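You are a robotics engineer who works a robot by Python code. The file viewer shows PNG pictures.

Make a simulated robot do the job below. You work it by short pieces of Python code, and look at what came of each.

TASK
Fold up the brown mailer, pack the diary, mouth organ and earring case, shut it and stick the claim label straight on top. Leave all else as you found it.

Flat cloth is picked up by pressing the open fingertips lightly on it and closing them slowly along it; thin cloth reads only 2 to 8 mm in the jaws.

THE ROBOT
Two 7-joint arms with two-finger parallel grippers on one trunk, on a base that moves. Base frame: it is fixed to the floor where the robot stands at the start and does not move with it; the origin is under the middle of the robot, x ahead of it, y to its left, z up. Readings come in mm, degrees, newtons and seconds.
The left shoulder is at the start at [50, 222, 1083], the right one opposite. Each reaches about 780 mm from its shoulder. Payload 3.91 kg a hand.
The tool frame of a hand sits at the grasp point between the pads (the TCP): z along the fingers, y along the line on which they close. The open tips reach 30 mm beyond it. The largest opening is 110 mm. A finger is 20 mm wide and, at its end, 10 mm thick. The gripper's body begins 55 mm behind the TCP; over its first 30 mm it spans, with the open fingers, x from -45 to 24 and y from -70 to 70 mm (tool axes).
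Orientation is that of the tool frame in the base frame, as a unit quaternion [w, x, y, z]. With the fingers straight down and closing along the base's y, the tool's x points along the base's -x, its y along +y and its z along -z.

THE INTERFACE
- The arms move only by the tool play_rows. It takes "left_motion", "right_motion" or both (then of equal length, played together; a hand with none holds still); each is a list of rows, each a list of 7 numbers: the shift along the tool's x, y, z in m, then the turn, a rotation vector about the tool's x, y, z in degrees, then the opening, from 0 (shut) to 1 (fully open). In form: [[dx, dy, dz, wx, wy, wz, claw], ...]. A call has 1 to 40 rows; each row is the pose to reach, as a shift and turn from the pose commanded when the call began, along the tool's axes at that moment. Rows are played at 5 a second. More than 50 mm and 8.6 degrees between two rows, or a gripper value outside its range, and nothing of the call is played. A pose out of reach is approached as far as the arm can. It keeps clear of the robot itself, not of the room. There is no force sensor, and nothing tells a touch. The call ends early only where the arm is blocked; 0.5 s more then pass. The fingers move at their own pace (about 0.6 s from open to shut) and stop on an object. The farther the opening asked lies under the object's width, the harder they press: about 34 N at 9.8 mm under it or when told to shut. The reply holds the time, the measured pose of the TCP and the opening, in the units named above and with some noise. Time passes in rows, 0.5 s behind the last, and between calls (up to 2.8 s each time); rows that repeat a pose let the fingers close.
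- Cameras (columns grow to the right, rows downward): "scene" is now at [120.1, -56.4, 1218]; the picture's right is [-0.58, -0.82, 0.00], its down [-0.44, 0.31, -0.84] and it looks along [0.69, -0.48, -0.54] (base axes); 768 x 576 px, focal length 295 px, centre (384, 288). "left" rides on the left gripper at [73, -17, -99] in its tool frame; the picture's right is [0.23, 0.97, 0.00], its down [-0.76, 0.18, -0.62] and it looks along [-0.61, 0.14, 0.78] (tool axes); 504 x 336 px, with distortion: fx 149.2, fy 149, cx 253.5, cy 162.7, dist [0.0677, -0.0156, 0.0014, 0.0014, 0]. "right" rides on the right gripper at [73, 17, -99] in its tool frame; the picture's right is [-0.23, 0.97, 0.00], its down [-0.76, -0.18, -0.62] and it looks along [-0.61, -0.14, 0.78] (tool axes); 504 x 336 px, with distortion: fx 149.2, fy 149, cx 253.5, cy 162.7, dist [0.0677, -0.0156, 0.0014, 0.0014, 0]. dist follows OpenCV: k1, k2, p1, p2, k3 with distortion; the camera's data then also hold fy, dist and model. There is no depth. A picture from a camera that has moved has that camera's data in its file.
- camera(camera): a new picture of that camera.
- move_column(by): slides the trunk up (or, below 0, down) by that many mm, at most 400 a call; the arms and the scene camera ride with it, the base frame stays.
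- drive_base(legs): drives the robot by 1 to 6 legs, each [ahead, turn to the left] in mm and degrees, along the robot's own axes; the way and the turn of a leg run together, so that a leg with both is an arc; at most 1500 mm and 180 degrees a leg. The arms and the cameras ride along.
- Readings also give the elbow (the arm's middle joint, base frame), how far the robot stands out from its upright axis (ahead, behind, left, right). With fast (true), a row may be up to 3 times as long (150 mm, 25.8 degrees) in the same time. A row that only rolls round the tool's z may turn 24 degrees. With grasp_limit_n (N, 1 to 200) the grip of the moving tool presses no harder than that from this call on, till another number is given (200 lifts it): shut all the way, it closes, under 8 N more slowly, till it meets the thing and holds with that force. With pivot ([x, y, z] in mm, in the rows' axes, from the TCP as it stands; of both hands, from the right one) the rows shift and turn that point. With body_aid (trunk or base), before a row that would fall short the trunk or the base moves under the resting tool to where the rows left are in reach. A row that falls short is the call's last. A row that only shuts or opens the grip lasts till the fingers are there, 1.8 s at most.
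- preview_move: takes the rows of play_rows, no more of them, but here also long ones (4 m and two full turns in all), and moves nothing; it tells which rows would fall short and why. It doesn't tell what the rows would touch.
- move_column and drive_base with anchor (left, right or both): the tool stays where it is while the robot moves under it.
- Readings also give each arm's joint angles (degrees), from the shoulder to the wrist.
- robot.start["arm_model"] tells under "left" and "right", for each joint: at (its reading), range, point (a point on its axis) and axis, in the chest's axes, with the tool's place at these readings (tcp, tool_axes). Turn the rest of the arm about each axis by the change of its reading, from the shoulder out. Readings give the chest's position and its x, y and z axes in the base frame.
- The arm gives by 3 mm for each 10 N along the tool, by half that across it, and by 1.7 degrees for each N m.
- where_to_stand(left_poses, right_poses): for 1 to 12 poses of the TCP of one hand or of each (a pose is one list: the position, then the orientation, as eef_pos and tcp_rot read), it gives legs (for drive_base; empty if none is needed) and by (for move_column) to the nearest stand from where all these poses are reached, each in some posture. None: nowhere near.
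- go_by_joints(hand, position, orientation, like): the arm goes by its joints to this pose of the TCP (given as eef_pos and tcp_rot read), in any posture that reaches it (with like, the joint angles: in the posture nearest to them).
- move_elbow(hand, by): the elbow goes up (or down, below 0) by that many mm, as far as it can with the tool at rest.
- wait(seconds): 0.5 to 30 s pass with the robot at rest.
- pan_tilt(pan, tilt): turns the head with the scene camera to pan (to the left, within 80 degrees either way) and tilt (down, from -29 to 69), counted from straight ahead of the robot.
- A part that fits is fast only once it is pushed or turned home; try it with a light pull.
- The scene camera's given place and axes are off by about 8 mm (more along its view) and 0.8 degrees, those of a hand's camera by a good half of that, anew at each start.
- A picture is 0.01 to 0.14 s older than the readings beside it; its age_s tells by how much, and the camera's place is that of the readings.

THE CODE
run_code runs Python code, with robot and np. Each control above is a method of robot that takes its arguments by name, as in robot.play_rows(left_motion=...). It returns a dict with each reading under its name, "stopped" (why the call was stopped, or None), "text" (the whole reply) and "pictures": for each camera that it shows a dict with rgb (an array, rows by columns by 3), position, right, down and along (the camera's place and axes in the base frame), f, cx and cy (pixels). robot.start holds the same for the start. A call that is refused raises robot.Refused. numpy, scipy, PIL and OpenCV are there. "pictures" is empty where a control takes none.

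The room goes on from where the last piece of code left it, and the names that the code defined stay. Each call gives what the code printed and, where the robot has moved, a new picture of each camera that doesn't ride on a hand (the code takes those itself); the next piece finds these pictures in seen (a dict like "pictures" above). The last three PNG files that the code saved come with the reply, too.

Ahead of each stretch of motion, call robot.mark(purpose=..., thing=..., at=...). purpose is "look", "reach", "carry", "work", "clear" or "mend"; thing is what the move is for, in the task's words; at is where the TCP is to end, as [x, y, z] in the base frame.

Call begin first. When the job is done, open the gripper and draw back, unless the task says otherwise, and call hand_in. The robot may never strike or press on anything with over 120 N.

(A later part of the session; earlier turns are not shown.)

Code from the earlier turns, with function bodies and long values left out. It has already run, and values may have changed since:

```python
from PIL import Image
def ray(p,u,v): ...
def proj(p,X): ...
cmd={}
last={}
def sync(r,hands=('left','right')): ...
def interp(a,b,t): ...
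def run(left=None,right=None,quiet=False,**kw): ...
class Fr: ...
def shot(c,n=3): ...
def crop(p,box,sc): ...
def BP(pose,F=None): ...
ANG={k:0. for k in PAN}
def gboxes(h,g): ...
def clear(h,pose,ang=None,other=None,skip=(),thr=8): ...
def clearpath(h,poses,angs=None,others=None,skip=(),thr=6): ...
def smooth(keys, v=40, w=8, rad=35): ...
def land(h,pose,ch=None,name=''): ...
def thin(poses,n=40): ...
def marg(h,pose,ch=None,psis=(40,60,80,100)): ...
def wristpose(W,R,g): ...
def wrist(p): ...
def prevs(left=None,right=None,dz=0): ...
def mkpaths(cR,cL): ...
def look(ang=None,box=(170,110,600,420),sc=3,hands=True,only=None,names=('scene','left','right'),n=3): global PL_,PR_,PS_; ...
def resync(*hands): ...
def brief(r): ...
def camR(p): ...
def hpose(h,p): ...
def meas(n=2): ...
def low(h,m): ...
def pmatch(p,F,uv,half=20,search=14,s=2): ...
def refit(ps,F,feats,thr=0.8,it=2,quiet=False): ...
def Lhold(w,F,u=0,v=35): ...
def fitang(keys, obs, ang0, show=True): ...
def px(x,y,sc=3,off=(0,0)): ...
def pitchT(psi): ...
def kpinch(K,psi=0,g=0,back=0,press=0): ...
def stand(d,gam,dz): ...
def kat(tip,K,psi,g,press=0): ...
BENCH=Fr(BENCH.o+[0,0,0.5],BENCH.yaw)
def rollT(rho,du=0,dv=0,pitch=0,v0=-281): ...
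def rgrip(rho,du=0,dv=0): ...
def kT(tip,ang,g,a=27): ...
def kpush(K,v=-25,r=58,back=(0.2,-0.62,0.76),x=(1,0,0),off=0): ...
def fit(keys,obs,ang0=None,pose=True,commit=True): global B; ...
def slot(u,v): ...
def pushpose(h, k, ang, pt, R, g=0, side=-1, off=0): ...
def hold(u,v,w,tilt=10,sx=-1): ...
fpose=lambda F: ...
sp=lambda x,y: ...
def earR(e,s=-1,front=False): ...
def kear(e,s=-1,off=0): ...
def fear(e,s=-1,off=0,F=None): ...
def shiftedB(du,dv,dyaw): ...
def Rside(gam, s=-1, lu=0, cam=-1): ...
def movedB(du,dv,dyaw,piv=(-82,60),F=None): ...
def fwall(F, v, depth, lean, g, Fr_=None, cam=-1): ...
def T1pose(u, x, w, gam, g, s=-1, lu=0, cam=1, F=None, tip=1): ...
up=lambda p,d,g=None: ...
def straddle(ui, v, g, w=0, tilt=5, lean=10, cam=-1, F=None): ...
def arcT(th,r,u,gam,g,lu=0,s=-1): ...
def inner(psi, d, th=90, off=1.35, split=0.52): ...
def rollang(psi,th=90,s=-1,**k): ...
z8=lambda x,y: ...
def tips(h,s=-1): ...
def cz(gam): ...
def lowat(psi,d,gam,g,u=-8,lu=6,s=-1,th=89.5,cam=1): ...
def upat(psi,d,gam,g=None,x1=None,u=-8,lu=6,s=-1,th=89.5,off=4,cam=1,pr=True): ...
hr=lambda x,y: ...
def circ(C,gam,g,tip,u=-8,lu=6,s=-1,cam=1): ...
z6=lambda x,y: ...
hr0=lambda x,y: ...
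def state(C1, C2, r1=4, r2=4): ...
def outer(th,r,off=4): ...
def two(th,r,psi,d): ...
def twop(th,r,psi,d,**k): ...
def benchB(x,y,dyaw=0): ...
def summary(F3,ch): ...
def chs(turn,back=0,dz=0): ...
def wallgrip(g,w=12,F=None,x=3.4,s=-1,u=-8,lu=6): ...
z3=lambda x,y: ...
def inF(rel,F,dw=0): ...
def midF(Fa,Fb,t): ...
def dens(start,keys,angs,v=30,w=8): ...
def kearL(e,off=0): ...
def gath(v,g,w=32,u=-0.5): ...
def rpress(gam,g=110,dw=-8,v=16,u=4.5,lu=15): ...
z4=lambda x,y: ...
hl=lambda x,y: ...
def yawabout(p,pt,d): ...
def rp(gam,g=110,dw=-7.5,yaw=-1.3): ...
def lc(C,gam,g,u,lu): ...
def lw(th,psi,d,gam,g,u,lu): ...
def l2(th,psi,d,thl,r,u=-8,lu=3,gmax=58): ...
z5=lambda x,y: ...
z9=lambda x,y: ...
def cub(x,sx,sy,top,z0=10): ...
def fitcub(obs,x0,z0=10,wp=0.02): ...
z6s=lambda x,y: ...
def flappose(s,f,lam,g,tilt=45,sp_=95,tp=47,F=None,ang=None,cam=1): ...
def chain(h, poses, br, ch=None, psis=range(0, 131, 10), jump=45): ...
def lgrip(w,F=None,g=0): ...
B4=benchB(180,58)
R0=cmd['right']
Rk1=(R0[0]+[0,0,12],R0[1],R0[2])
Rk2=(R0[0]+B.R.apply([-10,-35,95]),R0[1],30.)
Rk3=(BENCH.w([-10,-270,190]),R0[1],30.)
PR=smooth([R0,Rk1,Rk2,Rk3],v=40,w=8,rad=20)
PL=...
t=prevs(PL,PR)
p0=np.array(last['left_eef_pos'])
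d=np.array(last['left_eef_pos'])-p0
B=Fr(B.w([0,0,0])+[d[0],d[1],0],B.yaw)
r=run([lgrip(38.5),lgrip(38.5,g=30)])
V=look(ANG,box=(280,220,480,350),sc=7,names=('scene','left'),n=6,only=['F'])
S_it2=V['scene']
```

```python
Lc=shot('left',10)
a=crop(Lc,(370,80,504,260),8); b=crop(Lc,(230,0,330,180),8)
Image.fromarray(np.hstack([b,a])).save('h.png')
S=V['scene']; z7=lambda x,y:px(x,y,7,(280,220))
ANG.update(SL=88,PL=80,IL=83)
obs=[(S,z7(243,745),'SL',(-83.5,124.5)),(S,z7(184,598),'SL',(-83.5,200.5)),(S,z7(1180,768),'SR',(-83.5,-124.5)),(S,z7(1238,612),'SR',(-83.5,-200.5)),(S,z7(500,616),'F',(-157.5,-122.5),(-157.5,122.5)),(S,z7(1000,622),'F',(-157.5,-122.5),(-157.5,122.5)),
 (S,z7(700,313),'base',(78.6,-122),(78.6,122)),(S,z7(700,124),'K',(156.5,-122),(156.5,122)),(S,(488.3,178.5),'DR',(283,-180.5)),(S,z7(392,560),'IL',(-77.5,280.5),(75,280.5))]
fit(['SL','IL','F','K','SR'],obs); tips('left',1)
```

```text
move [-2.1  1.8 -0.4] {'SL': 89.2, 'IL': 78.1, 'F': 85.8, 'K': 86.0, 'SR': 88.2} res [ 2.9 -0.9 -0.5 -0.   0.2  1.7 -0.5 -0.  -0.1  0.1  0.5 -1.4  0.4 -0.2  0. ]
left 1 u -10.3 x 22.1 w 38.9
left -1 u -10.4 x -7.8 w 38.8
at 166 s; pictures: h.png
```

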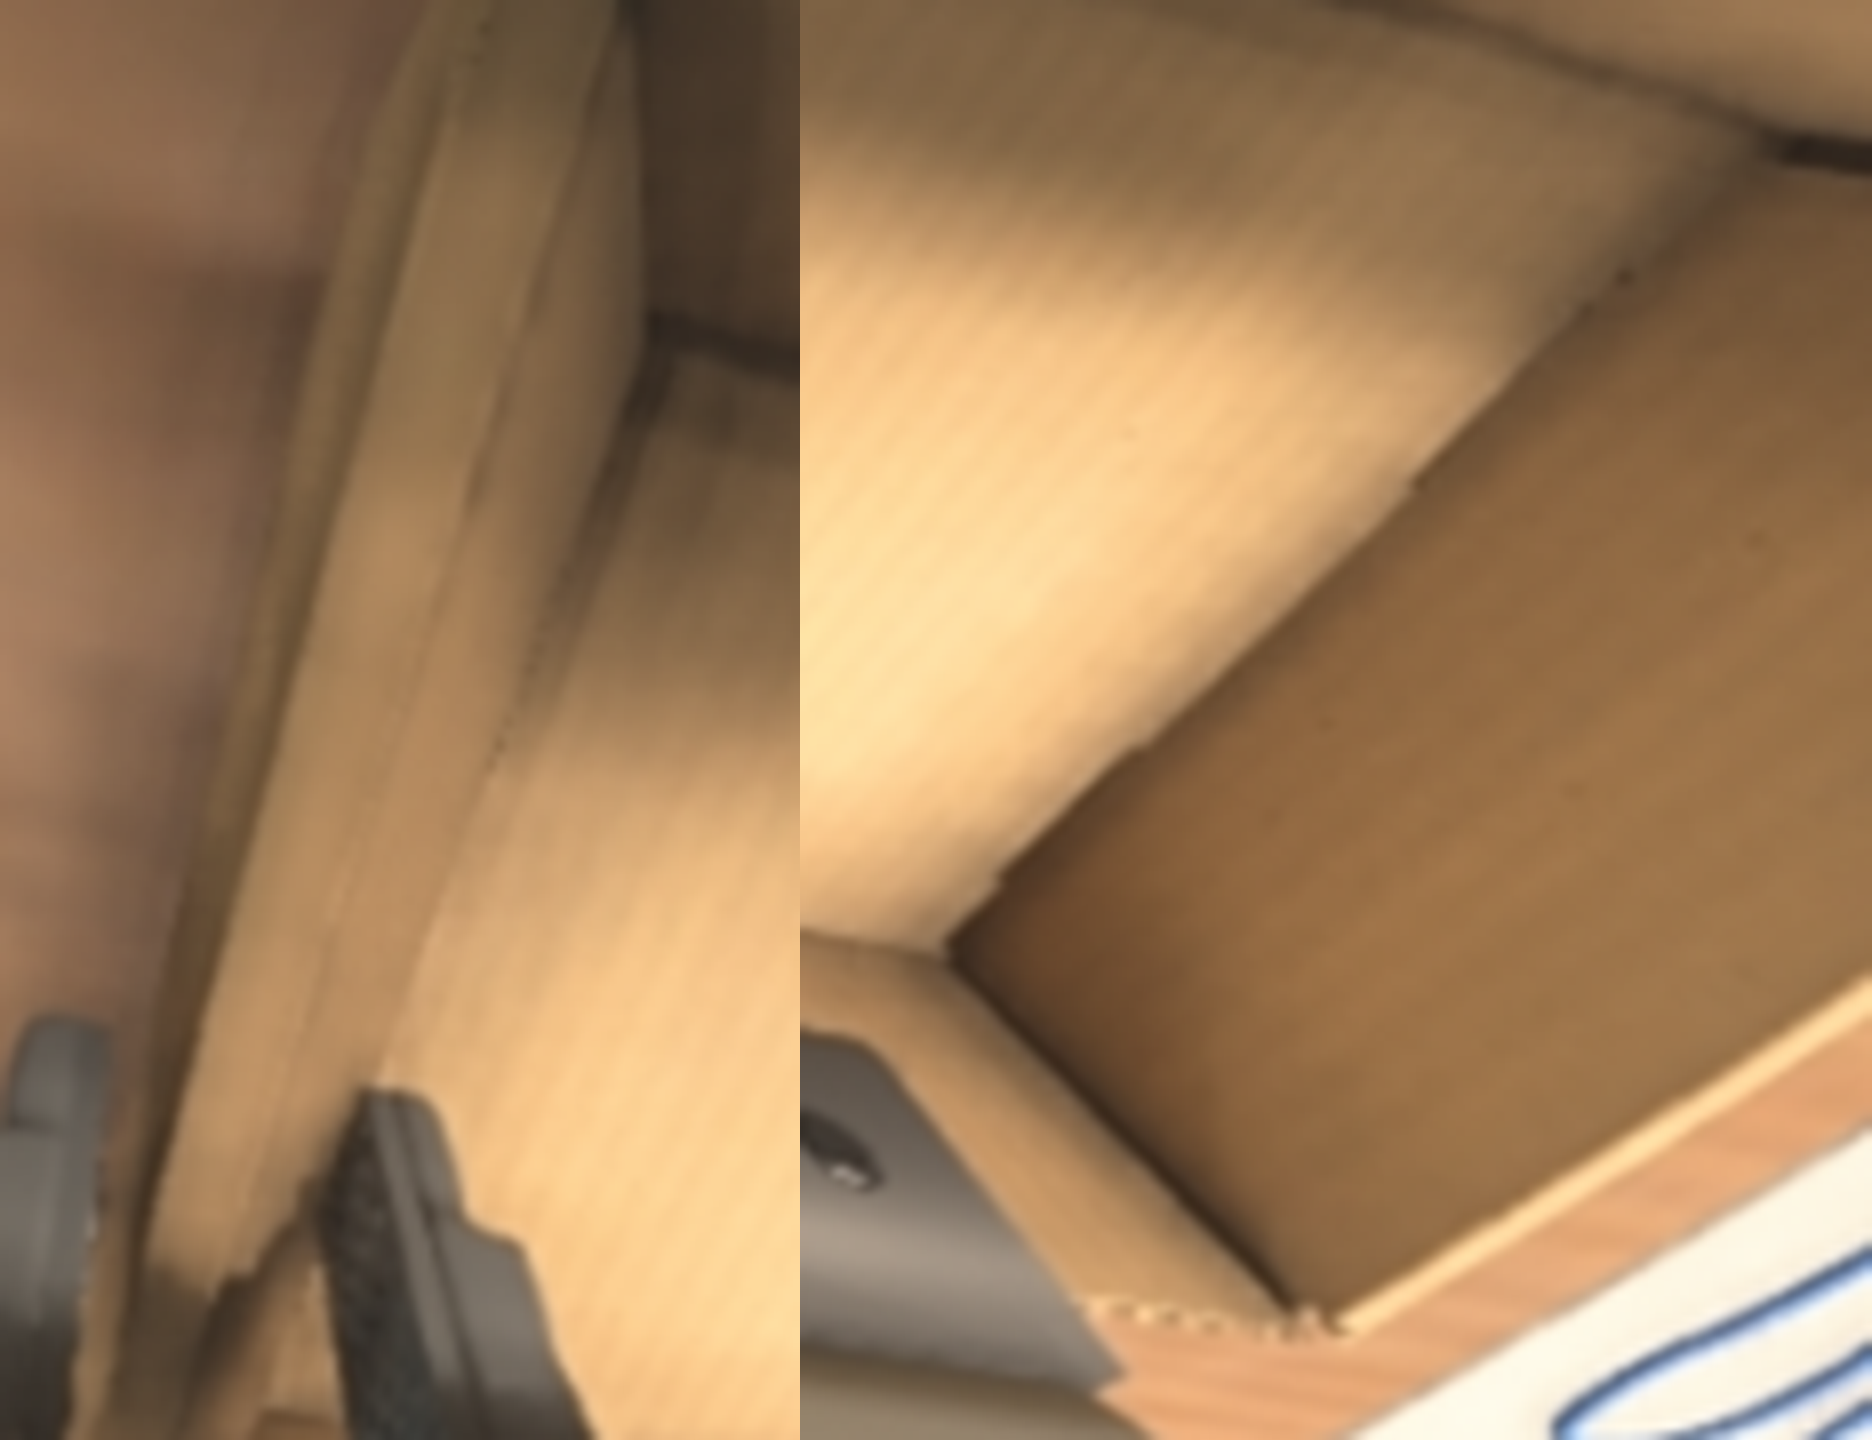

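```python
def onplane(p,uv,axis,val,F=None):
    F=F or B; o,d=ray(p,*uv); o=F.l(o); d=F.R.inv().apply(d); return o+d*(val-o[axis])/d[axis]
g=Lc['rgb'].astype(float)[:,:,1]
from scipy.ndimage import map_coordinates
prof=[]
for u in np.arange(-72,70,4.):
    ws=np.arange(-10,16,0.25); P=B.w(np.stack([np.full_like(ws,u),np.full_like(ws,-116.65),ws],1))
    uv=np.array([proj(Lc,x) for x in P]).reshape(-1,2); val=map_coordinates(g,[uv[:,1],uv[:,0]],order=3)
    d=np.gradient(val); i=np.argmin(d); prof.append((u,ws[i]))
print(prof)
prof=[]
for u in np.arange(-70,20,10.):
    ws=np.arange(66,90,0.25); P=B.w(np.stack([np.full_like(ws,u),np.full_like(ws,-117.6),ws],1))
    uv=np.array([proj(Lc,x) for x in P]).reshape(-1,2); val=map_coordinates(g,[uv[:,1],uv[:,0]],order=3,mode='nearest')
    d=np.gradient(val); i=np.argmax(d); prof.append((u,ws[i]))
print(prof)
```

```text
[(np.float64(-72.0), np.float64(3.5)), (np.float64(-68.0), np.float64(3.25)), (np.float64(-64.0), np.float64(3.5)), (np.float64(-60.0), np.float64(3.25)), (np.float64(-56.0), np.float64(1.75)), (np.float64(-52.0), np.float64(1.75)), (np.float64(-48.0), np.float64(1.75)), (np.float64(-44.0), np.float64(1.75)), (np.float64(-40.0), np.float64(1.75)), (np.float64(-36.0), np.float64(1.75)), (np.float64(-32.0), np.float64(1.75)), (np.float64(-28.0), np.float64(2.0)), (np.float64(-24.0), np.float64(3.5)), (np.float64(-20.0), np.float64(3.25)), (np.float64(-16.0), np.float64(3.25)), (np.float64(-12.0), np.float64(3.75)), (np.float64(-8.0), np.float64(3.5)), (np.float64(-4.0), np.float64(3.5)), (np.float64(0.0), np.float64(3.75)), (np.float64(4.0), np.float64(3.75)), (np.float64(8.0), np.float64(3.5)), (np.float64(12.0), np.float64(3.75)), (np.float64(16.0), np.float64(3.75)), (np.float64(20.0), np.float64(3.75)), (np.float64(24.0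), np.float64(3.75)), (np.float64(28.0), np.float64(2.25)), (np.float64(32.0), np.float64(2.25)), (np.float64(36.0), np.float64(2.0)), (np.float64(40.0), np.float64(2.25)), (np.float64(44.0), np.float64(1.75)), (np.float64(48.0), np.float64(1.5)), (np.float64(52.0), np.float64(2.0)), (np.float64(56.0), np.float64(2.25)), (np.float64(60.0), np.float64(1.5)), (np.float64(64.0), np.float64(4.0)), (np.float64(68.0), np.float64(-3.5))]
[(np.float64(-70.0), np.float64(76.5)), (np.float64(-60.0), np.float64(76.5)), (np.float64(-50.0), np.float64(76.75)), (np.float64(-40.0), np.float64(76.75)), (np.float64(-30.0), np.float64(76.75)), (np.float64(-20.0), np.float64(87.75)), (np.float64(-10.0), np.float64(76.75)), (np.float64(0.0), np.float64(80.5)), (np.float64(10.0), np.float64(89.75))]
at 166 s; pictures: none, as the robot has not moved
```

```python
def lg(w,g,x=2.6): return T1pose(-10,x-g/2,w,0,g,1,6)
def rtop(dw,dv=0,u=-60,lu=20,gam=52): return circ([245.0+dv,76+6.3+dw],gam,0,1,u=u,lu=lu)
R0=cmd['right']
Ra_=rtop(26,-8); Rm=(B.w([-110,-60,175]),interp(R0,Ra_,0.7)[1],0.)
PR=smooth([R0,Rm,Ra_,rtop(7)],v=45,w=8,rad=[60,20])
n=len(PR)
PL=[lg(39,30)]*(n-6)+[lg(39.5,15),lg(41,0),lg(42,0),lg(42,0),lg(39,0),lg(38.5,5)]
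ANG.update(SL=90,PL=90,IL=90)
print(n); clearpath('right',PR+[rtop(0)],ANG,lg(38,9),thr=12)
land('right',rtop(0)); print(prevs(PL,PR))
```

```text
11
right clear: {('tip-', 'o_body'): (13.7, 9), ('tip-', 'o_bulge'): (-1.6, 9), ('tip+', 'o_body'): (13.8, 9), ('fin+', 'o_body'): (20.9, 10), ('fin-', 'o_body'): (16.5, 10), ('tip+', 'o_bulge'): (-4.3, 9), ('fin+', 'o_bulge'): (1.8, 10), ('fin-', 'o_bulge'): (-3.0, 10), ('tip-', 'o_fl'): (20.4, 9), ('fin-', 'o_fl'): (14.9, 9), ('body', 'o_wr'): (-3.3, 10), ('tip+', 'FL'): (0.9, 11), ('tip+', 'SL'): (-1.4, 11), ('tip+', 'PL'): (-1.8, 11), ('tip+', 'IL'): (1.2, 11), ('body', 'o_body'): (19.5, 11), ('body', 'o_bulge'): (4.9, 11), ('body', 'o_fl'): (5.3, 10), ('fl', 'o_wr'): (20.4, 10), ('body', 'F'): (11.4, 11), ('tip-', 'FL'): (10.9, 11), ('tip-', 'SL'): (7.2, 11), ('tip-', 'PL'): (7.2, 11), ('tip-', 'IL'): (11.2, 11)}
 right  | br1 psi 0-110 best 60 m22 [37, 19, -64, 106, -142, 49, 80] | br-1 psi 0-140 best 60 m38 [37, 19, -64, 106, 38, -49, -100]
every row is in reach
at 166 s; pictures: scene
```

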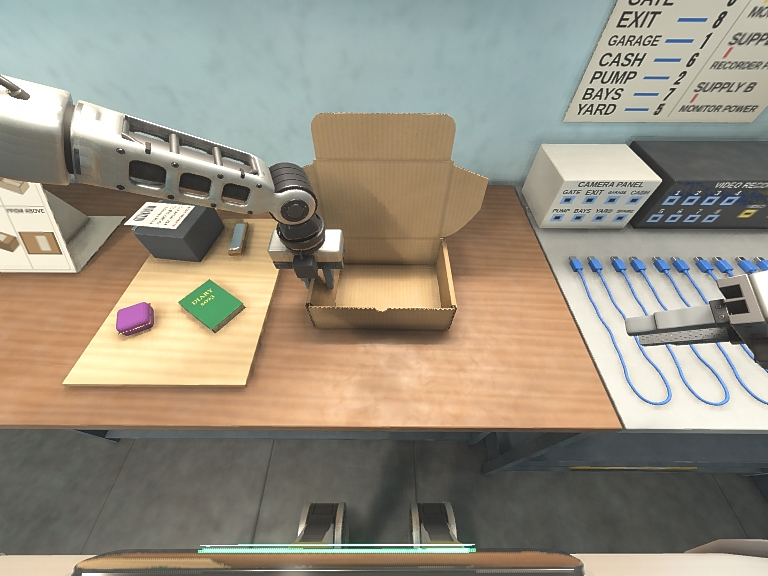

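```python
res=[]
for gam in(35,45,55,62):
  for lu in(25,35,45,55):
    for u in(-62,-68):
        m=99
        for dw in(0,12):
            c=clear('right',rtop(dw,0,u,lu,gam),ANG,lg(38,9),skip=('SL','PL','IL','FL'),thr=30)
            m=min([m]+list(c.values()))
        res.append((round(float(m),1),gam,lu,u,round(marg('right',rtop(0,0,u,lu,gam),psis=(20,40,60,80,100))[0]),min(c,key=c.get) if c else None))
for x in sorted(res,key=lambda t:-t[0])[:14]: print(x)
```

```text
(5.3, 35, 45, -62, 2, ('tip-', 'o_bulge'))
(5.1, 35, 35, -68, 3, ('tip-', 'o_bulge'))
(4.8, 45, 35, -68, -1, ('tip-', 'o_bulge'))
(4.4, 55, 35, -68, -1, ('tip-', 'o_bulge'))
(4.0, 45, 45, -62, -1, ('tip-', 'o_bulge'))
(3.9, 35, 25, -68, 18, ('tip-', 'o_bulge'))
(3.8, 45, 25, -68, 11, ('tip-', 'o_bulge'))
(3.7, 55, 25, -68, 12, ('tip-', 'o_bulge'))
(3.5, 62, 35, -68, 0, ('tip-', 'o_bulge'))
(3.2, 35, 45, -68, 3, ('tip-', 'o_bulge'))
(2.8, 45, 45, -68, -1, ('tip-', 'o_bulge'))
(2.7, 45, 35, -62, -1, ('tip-', 'o_bulge'))
(2.6, 55, 45, -68, -1, ('tip-', 'o_bulge'))
(2.4, 35, 55, -62, 16, ('tip-', 'o_bulge'))
at 166 s; pictures: none, as the robot has not moved
```

```python
_gb=gboxes
def gboxes(h,g):
    d=_gb(h,g); d['bulge']=(-45,-24,-20,20,-96,-58); return d
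res=[]
for gam in(38,45,52,58):
  for lu in(15,20,25,30):
    for u in(-60,-64,-68):
        m=99;kk=None
        for dw in(0,9):
            c=clear('right',rtop(dw,0,u,lu,gam),ANG,lg(38,9),skip=('SL','PL','IL','FL'),thr=30)
            for k,v in c.items():
                if v<m: m=v;kk=k
        res.append((round(float(m),1),gam,lu,u,round(marg('right',rtop(0,0,u,lu,gam),psis=(20,40,60,80,100))[0]),kk))
for x in sorted(res,key=lambda t:-t[0])[:14]: print(x)
```

```text
(5.9, 38, 30, -68, 8, ('tip+', 'F'))
(5.9, 52, 25, -68, 10, ('fin-', 'o_bulge'))
(5.8, 38, 25, -68, 16, ('body', 'o_wr'))
(5.7, 45, 30, -68, 1, ('tip+', 'F'))
(5.6, 45, 25, -68, 11, ('fin-', 'o_bulge'))
(5.4, 52, 30, -68, 1, ('tip+', 'F'))
(4.9, 58, 30, -68, 5, ('fin+', 'F'))
(4.5, 52, 30, -64, 1, ('fin-', 'o_bulge'))
(4.3, 38, 30, -64, 8, ('fin-', 'o_bulge'))
(4.1, 58, 25, -68, 14, ('body', 'F'))
(4.0, 58, 30, -64, 6, ('body', 'F'))
(3.9, 45, 30, -64, 2, ('fin-', 'o_bulge'))
(3.4, 58, 20, -68, 23, ('fin-', 'o_bulge'))
(2.4, 38, 25, -64, 16, ('fin-', 'o_bulge'))
at 166 s; pictures: none, as the robot has not moved
```

```python
def lg(w,g,x=2.6,lu=4): return T1pose(-10,x-g/2,w,0,g,1,lu)
def rtop(dw,dv=0,u=-66.5,lu=24,gam=42): return circ([245.0+dv,76+7+dw],gam,0,1,u=u,lu=lu)
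Ra_=rtop(20,-30); Rm=(B.w([-125,-60,170]),interp(R0,Ra_,0.7)[1],0.)
PR=smooth([R0,Rm,Ra_,rtop(8,-1)],v=45,w=8,rad=[60,15])
n=len(PR)
PL=[lg(39,30,lu=6)]*(n-6)+[lg(39.5,16,lu=4),lg(41,0),lg(42.5,0),lg(42.5,0),lg(41,0),lg(39.5,0)]
clearpath('right',PR+[rtop(0)],ANG,lg(39,9),thr=9,skip=('SL','PL','IL','FL')); clearpath('left',[lg(39,9)],ANG,None,skip=('SL','PL','IL','FL','KL'),thr=12)
t=prevs(PL,PR); print(t)
if 'every row' in t:
    robot.mark(purpose='mend',thing='brown mailer (left tabs did not drop in)',at=PR[-1][0].round().tolist())
    r=run(PL,PR); tips('left',1); tips('right')
    V=look(ANG,box=(260,210,460,350),sc=7,n=4,only=['F','PL'])
```

```text
right clear: {('tip-', 'o_bulge'): (9.5, 10), ('body', 'o_wr'): (8.5, 9), ('tip+', 'o_bulge'): (14.6, 10), ('fin+', 'o_bulge'): (12.3, 10), ('fin-', 'o_bulge'): (7.2, 10), ('fl', 'o_wr'): (11.3, 10), ('tip+', 'F'): (8.4, 11), ('body', 'o_bulge'): (19.3, 11)}
left clear: {('cam', 'lid'): (6.1, 0), ('cam', 'DL'): (2.7, 0)}
every row is in reach
left B [-12.3 122.   68.8] err [-0.2  0.1 -0.6] rot [-0.1 -0.3 -0.2] open 8.6 q [98, 23, -125, 91, 93, -57, -115]
right B [-78.7 107.1 111.2] err [ 0.  -1.1  0.2] rot [ 0.1 -0.1  0.1] open 0.4 q [45, 17, -71, 109, -150, 62, 92]
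t 169.4 stopped None chest [130.5, -426.7, 1202.7]
left 1 u -10.0 x 6.9 w 38.9
left -1 u -10.0 x -1.7 w 38.9
right 1 u -66.5 x 249.9 w 90.7
right -1 u -66.5 x 250.1 w 91.0
at 169 s; pictures: scene, s.png, h.png
```

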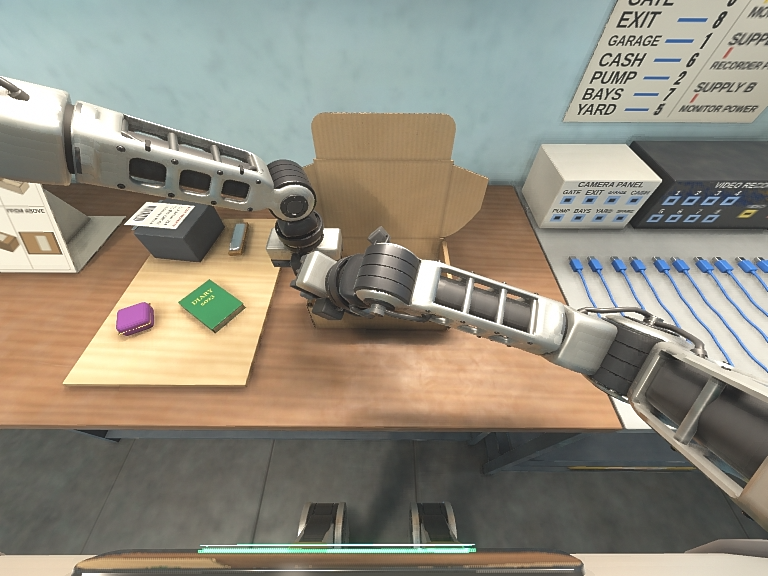

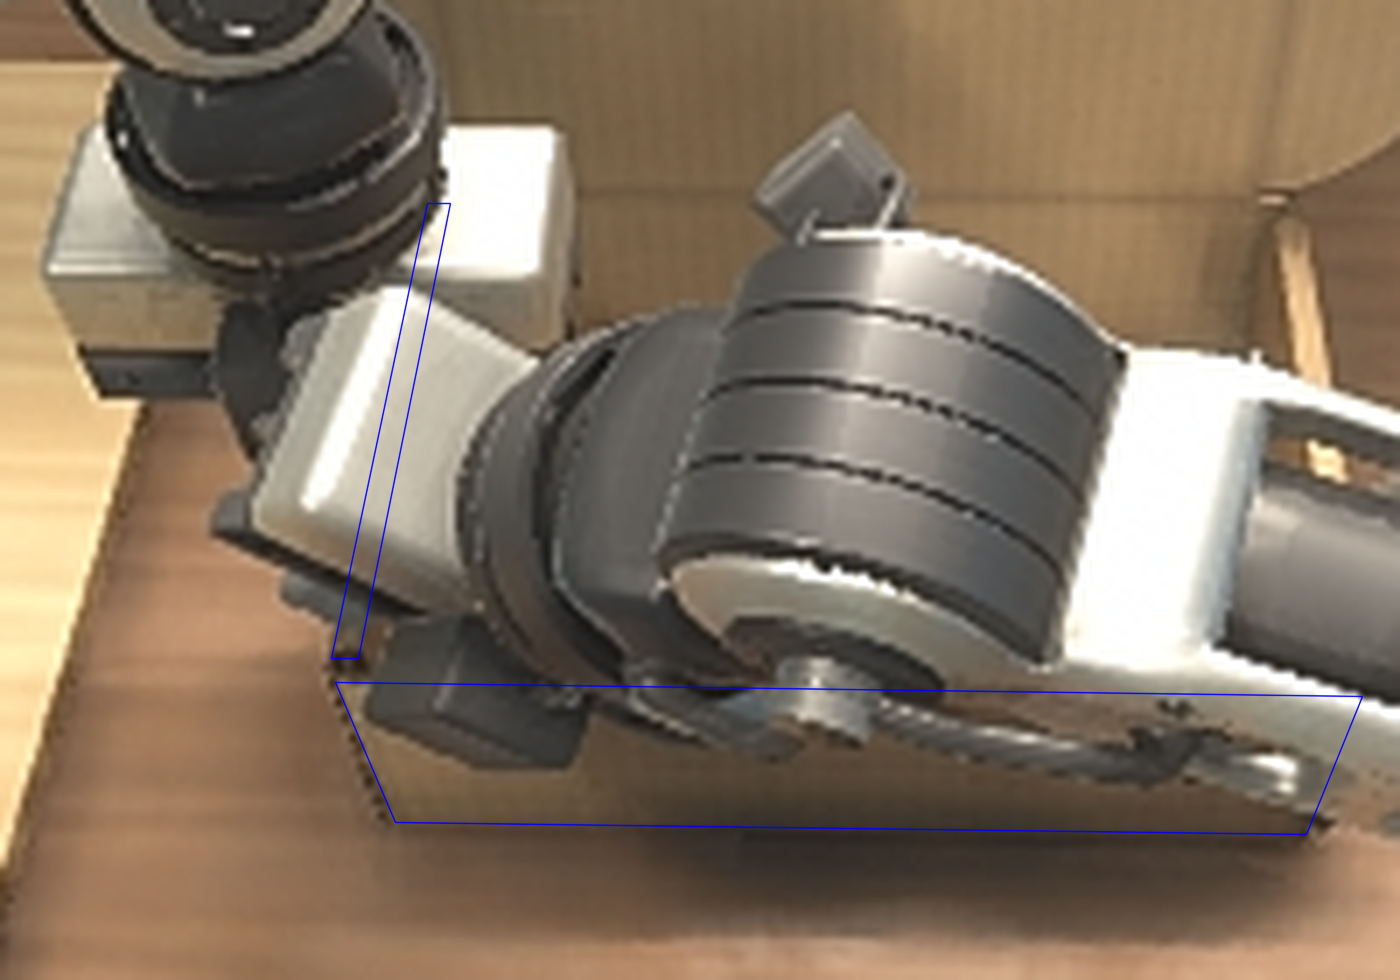

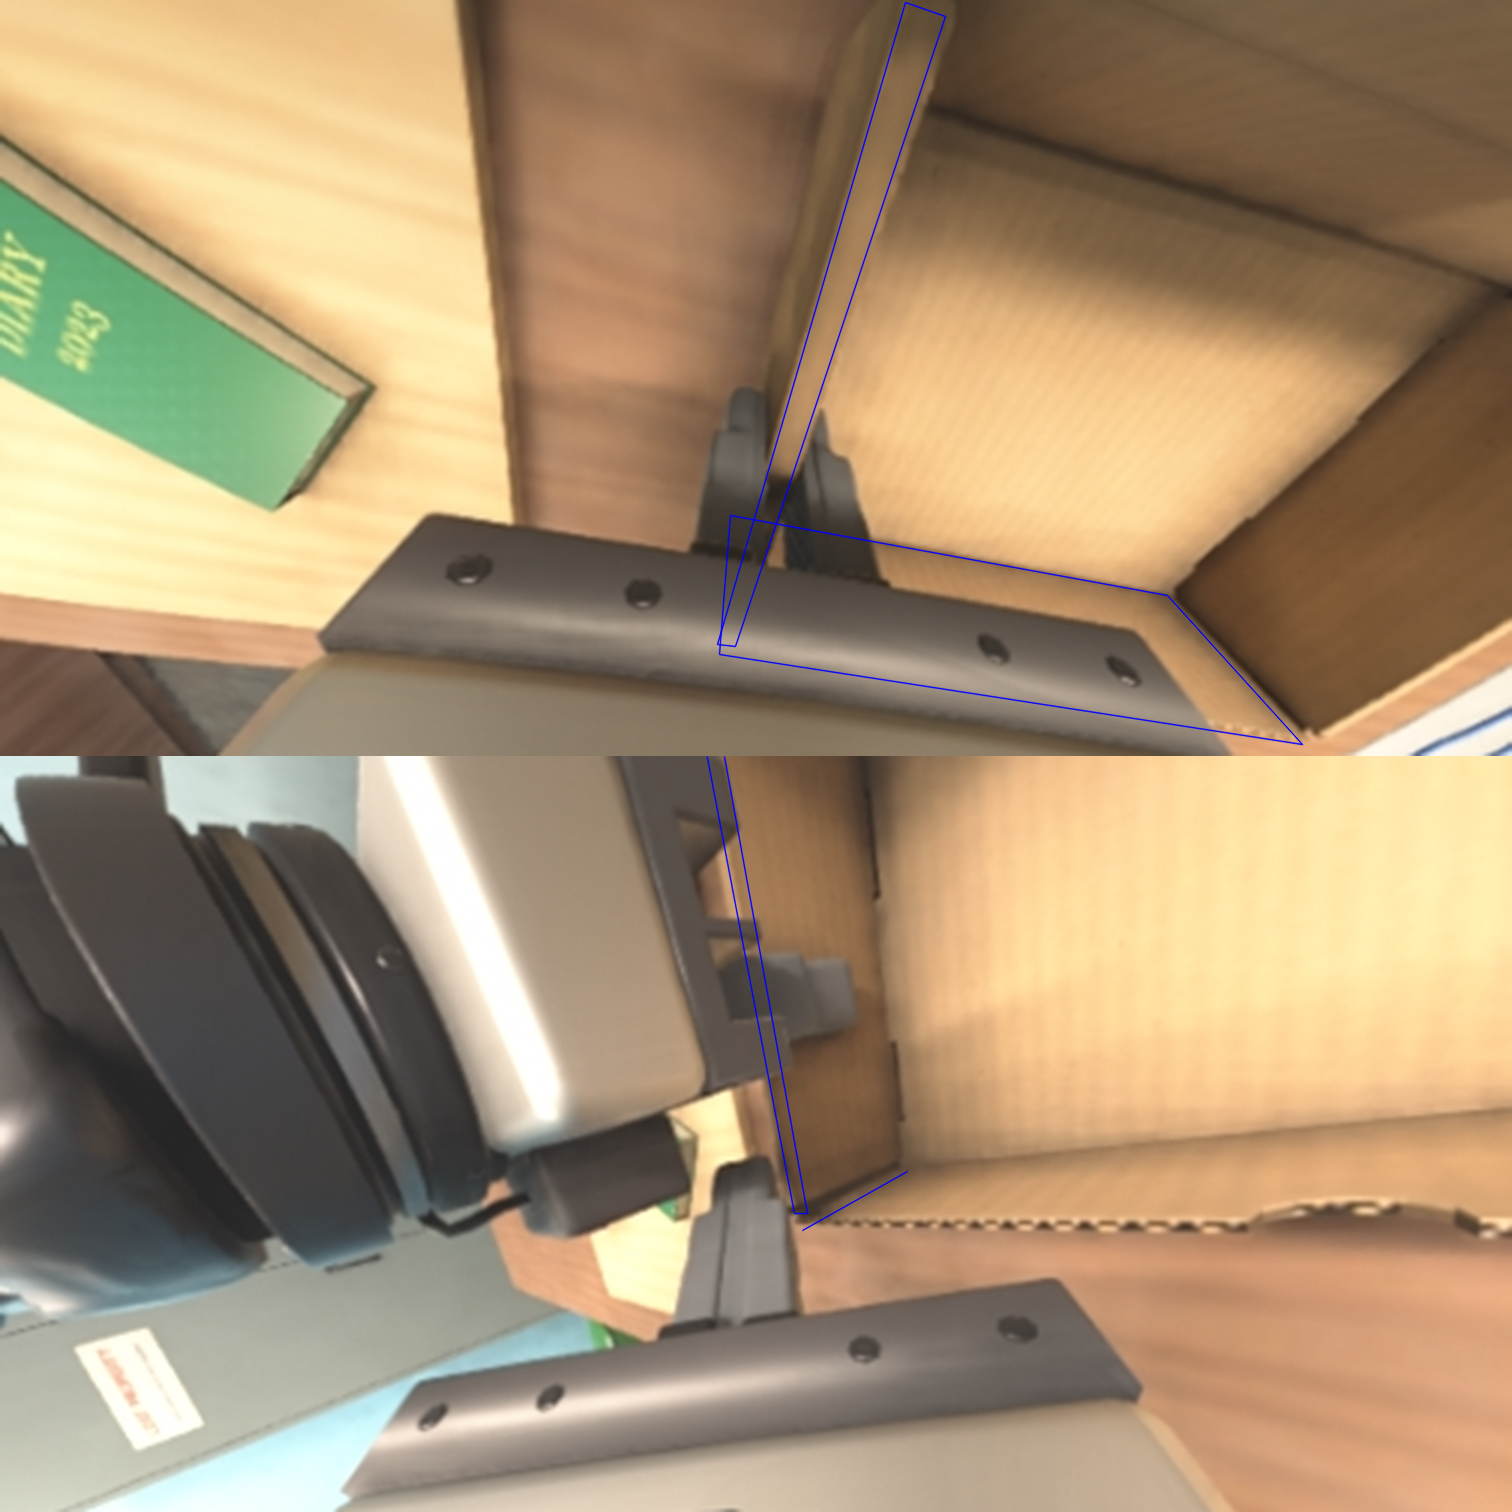

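```python
def edgeprof(p,vv,us=np.arange(-70,70,5.)):
    g=p['rgb'].astype(float)[:,:,1]; out=[]
    for u in us:
        ws=np.arange(-8,12,0.25); P=B.w(np.stack([np.full_like(ws,u),np.full_like(ws,vv),ws],1))
        uv=np.array([proj(p,x) for x in P]).reshape(-1,2); val=map_coordinates(g,[uv[:,1],uv[:,0]],order=3,mode='nearest')
        out.append(float(ws[np.argmin(np.gradient(val))]))
    return out
Rb=shot('right',8); print(edgeprof(Rb,117.0))
PR=[rtop(1,0.5),rtop(-4,2),rtop(-7.5,3)]
PL=[lg(38.5,4.5),lg(36.5,4.5),lg(35,4.5)]
robot.mark(purpose='work',thing='brown mailer (press the left inner wall\'s top down)',at=PR[-1][0].round().tolist())
r=run(PL,PR); tips('left',1); tips('right')
Rc=shot('right',8); print(edgeprof(Rc,117.0))
Image.fromarray(np.hstack([crop(Rb,(240,0,330,170),8),crop(Rc,(240,0,330,170),8)])).save('h.png')
```

```text
[9.25, 10.0, 9.5, 5.25, 4.75, 5.25, 4.75, 4.25, 4.25, 10.25, 9.25, 8.5, 9.0, 8.0, 9.0, 9.25, 8.25, 1.75, 8.5, 5.25, 4.5, 4.75, 4.0, 4.25, 4.0, 3.5, 3.25, -5.25]
left B [-13.2 123.4  67.6] err [-1.1  1.5  2.7] rot [ 0.  -0.3 -0.1] open 9.0 q [98, 23, -124, 91, 93, -57, -116]
right B [-79.2 112.4 102.6] err [-0.5  0.2  7.1] rot [ 0.8 -0.8  0.3] open 0.4 q [43, 16, -71, 108, -152, 59, 91]
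t 170.5 stopped None chest [129.1, -426.0, 1202.2]
left 1 u -10.9 x 5.6 w 37.7
left -1 u -10.9 x -3.4 w 37.7
right 1 u -66.8 x 255.5 w 82.5
right -1 u -66.8 x 255.8 w 82.8
[10.25, 9.5, 10.0, 5.0, 5.5, 5.0, 5.25, 5.5, 6.0, 4.5, 9.5, 9.5, 9.25, 9.0, 8.75, 7.75, 8.75, 9.25, 9.0, 7.5, 4.25, 4.0, 4.5, 4.0, 4.0, 3.5, 2.5, 3.0]
at 170 s; pictures: scene, h.png
```

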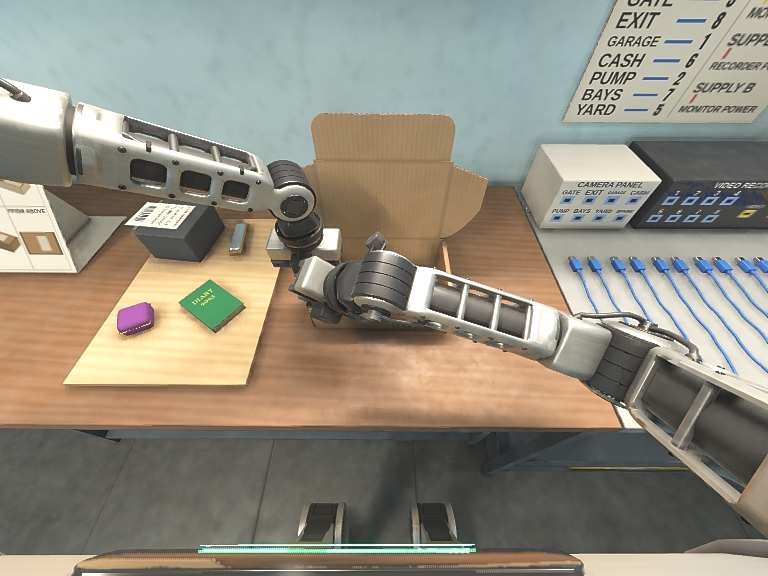

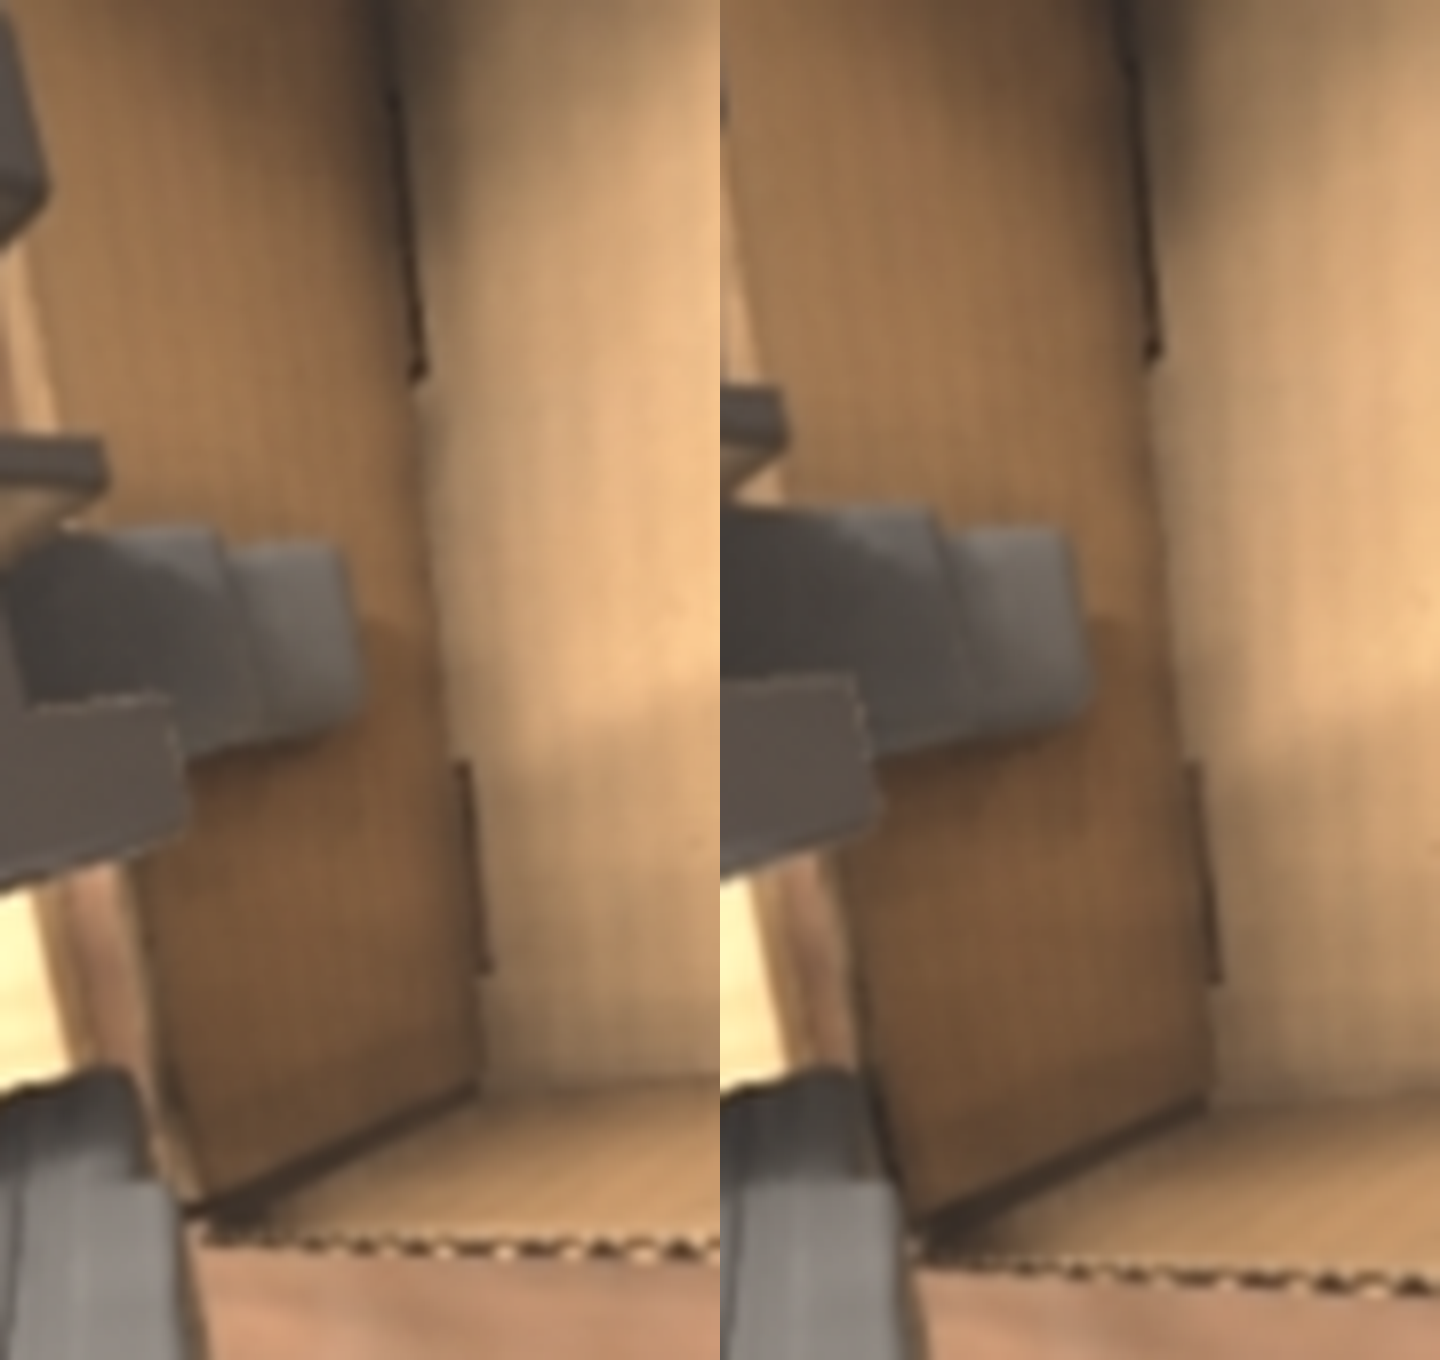

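```python
PR=[rtop(0,0),rtop(3,-3.5),rtop(-3,-2.5),rtop(-8,-1.5)]
robot.mark(purpose='mend',thing='brown mailer (press the left inner wall\'s top down)',at=PR[-1][0].round().tolist())
r=run(None,PR); tips('left',1); tips('right')
Rd=shot('right',8); print(edgeprof(Rd,118.0)); Ld=shot('left',6)
Image.fromarray(np.hstack([crop(Rc,(240,0,330,170),8),crop(Rd,(240,0,330,170),8)])).save('h.png')
```

```text
left B [-13.7 121.2  67.7] err [-1.6 -0.7  2.8] rot [-0.1 -0.1  0.2] open 9.0 q [97, 23, -124, 90, 94, -57, -115]
right B [-78.5 110.1 104. ] err [0.2 2.4 9. ] rot [ 1.2 -0.8  0.4] open 0.4 q [43, 17, -71, 108, -152, 59, 91]
t 171.7 stopped None chest [128.7, -426.0, 1202.3]
left 1 u -11.5 x 7.9 w 37.8
left -1 u -11.6 x -1.1 w 37.8
right 1 u -66.2 x 253.3 w 84.1
right -1 u -66.2 x 253.6 w 84.3
[4.75, 4.0, -0.5, 0.0, 0.5, 0.25, 0.75, 1.0, 1.0, 5.75, 5.75, 5.75, 6.0, 5.0, 5.75, 6.75, 6.0, 5.5, 2.0, 3.5, 2.0, 2.75, 2.0, 2.5, 2.25, 2.25, 2.5, 2.5]
at 172 s; pictures: scene, h.png
```

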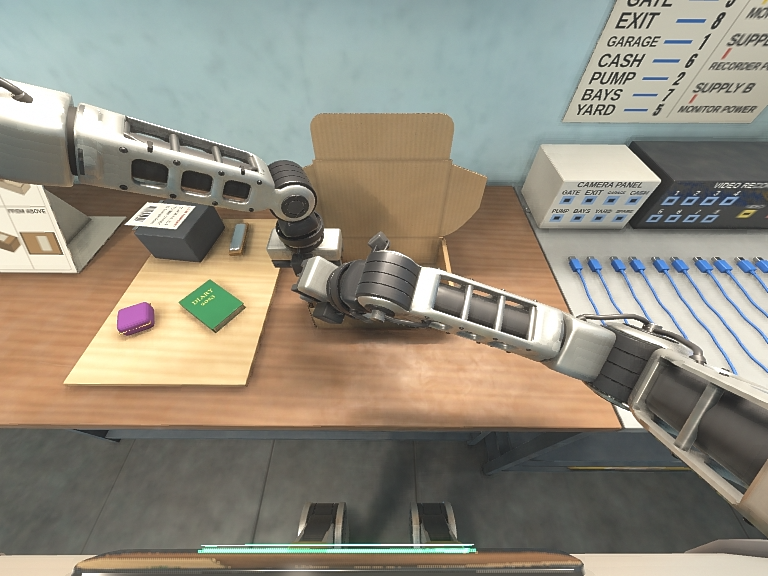

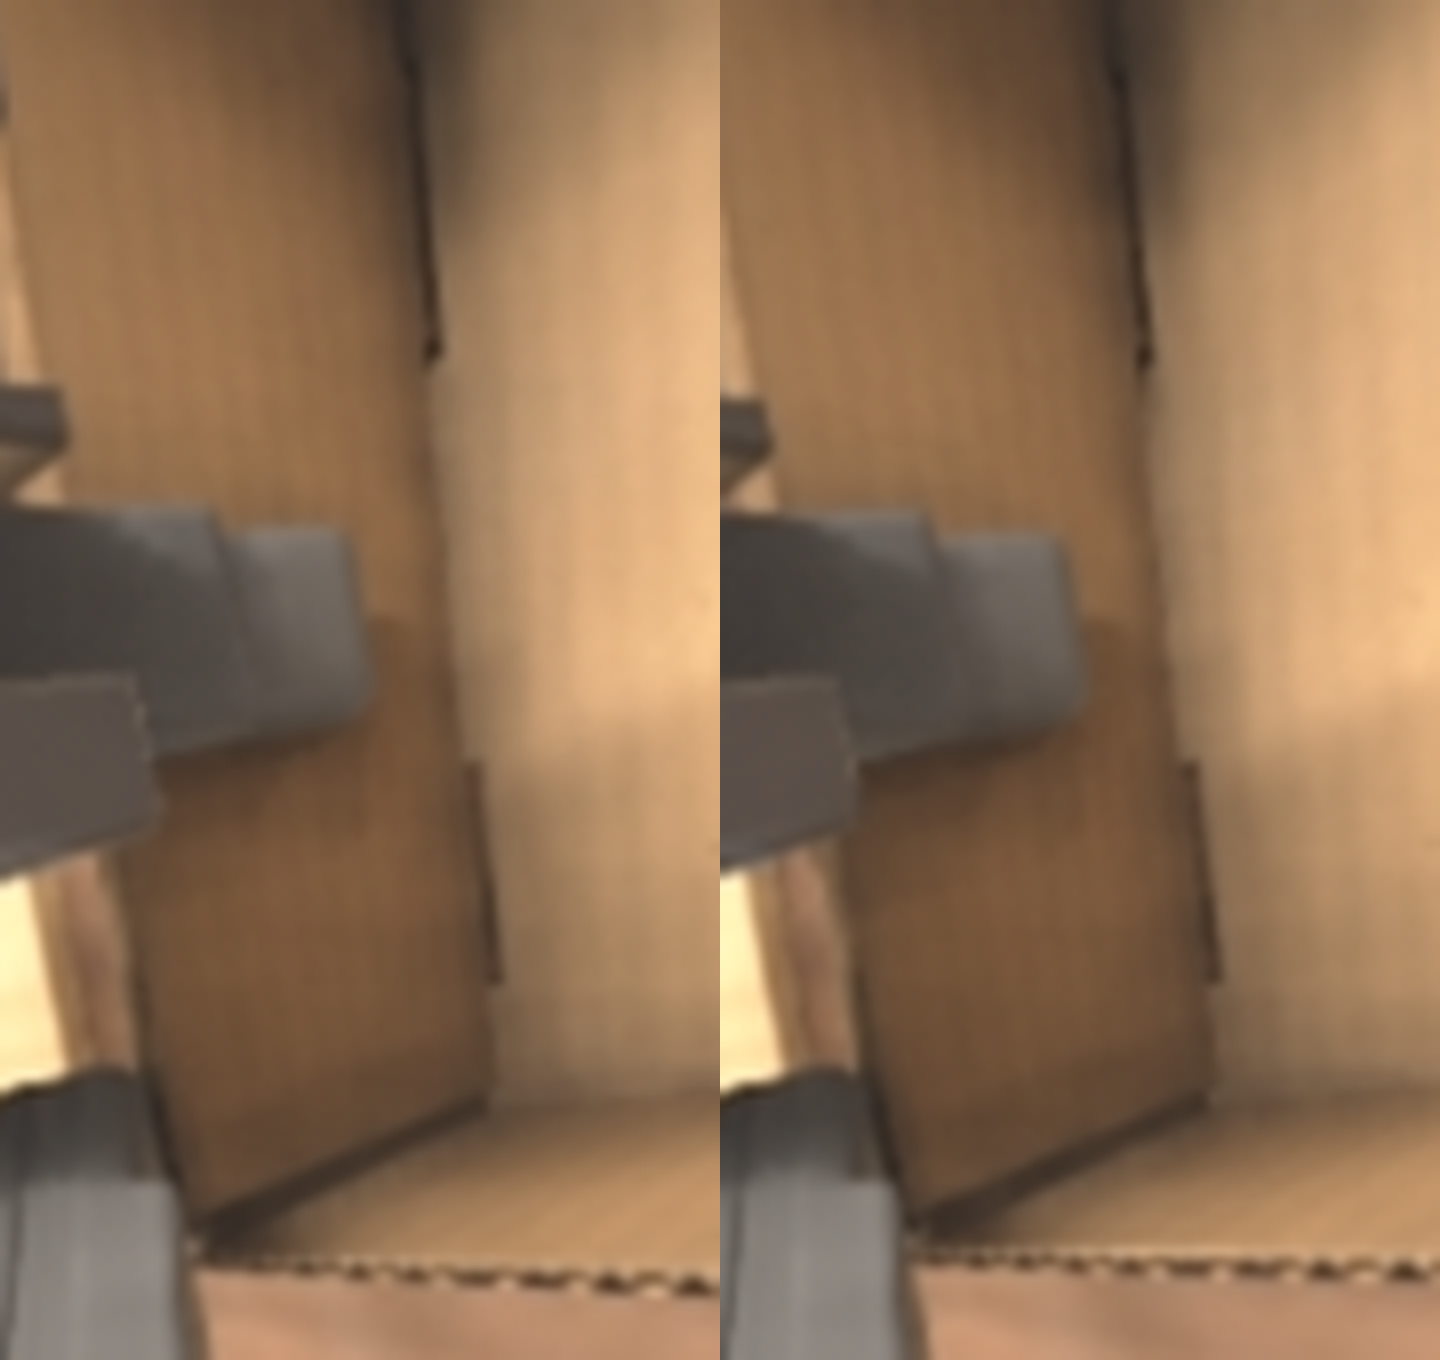

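```python
PR=[rtop(0,-2),rtop(7,-4),rtop(8,-5)]
PL=[lg(37.5,4.5),lg(38,4.5),lg(38,20)]
robot.mark(purpose='work',thing='brown mailer (check that the left tabs hold)',at=PL[-1][0].round().tolist())
r=run(PL,PR); tips('left',1); tips('right')
Re=shot('right',8); print(edgeprof(Re,117.0))
Image.fromarray(np.hstack([crop(Rd,(240,0,330,170),8),crop(Re,(240,0,330,170),8)])).save('h.png')
```

```text
left B [-13.4 123.3  67.8] err [-1.3  1.4 -0.1] rot [-0.1  0.  -0.1] open 20.1 q [97, 23, -124, 91, 93, -57, -116]
right B [-77.9 103.9 110.6] err [ 0.8 -0.3 -0.4] rot [-0.1 -0.1  0.1] open 0.4 q [44, 17, -70, 110, -150, 62, 91]
t 173.0 stopped None chest [130.5, -426.6, 1201.9]
left 1 u -11.3 x 11.3 w 37.9
left -1 u -11.3 x -8.8 w 37.8
right 1 u -65.7 x 246.6 w 90.1
right -1 u -65.7 x 246.9 w 90.4
[-8.0, 4.5, 6.75, -5.25, -6.25, -6.25, -8.0, -8.0, 5.5, 6.5, 8.5, 5.0, 8.5, 10.5, 5.5, 4.75, 6.75, -5.75, -5.0, -5.5, -4.75, -4.75, 6.75, 8.75, 8.25, 7.5, 4.25, 6.75]
at 173 s; pictures: scene, h.png
```

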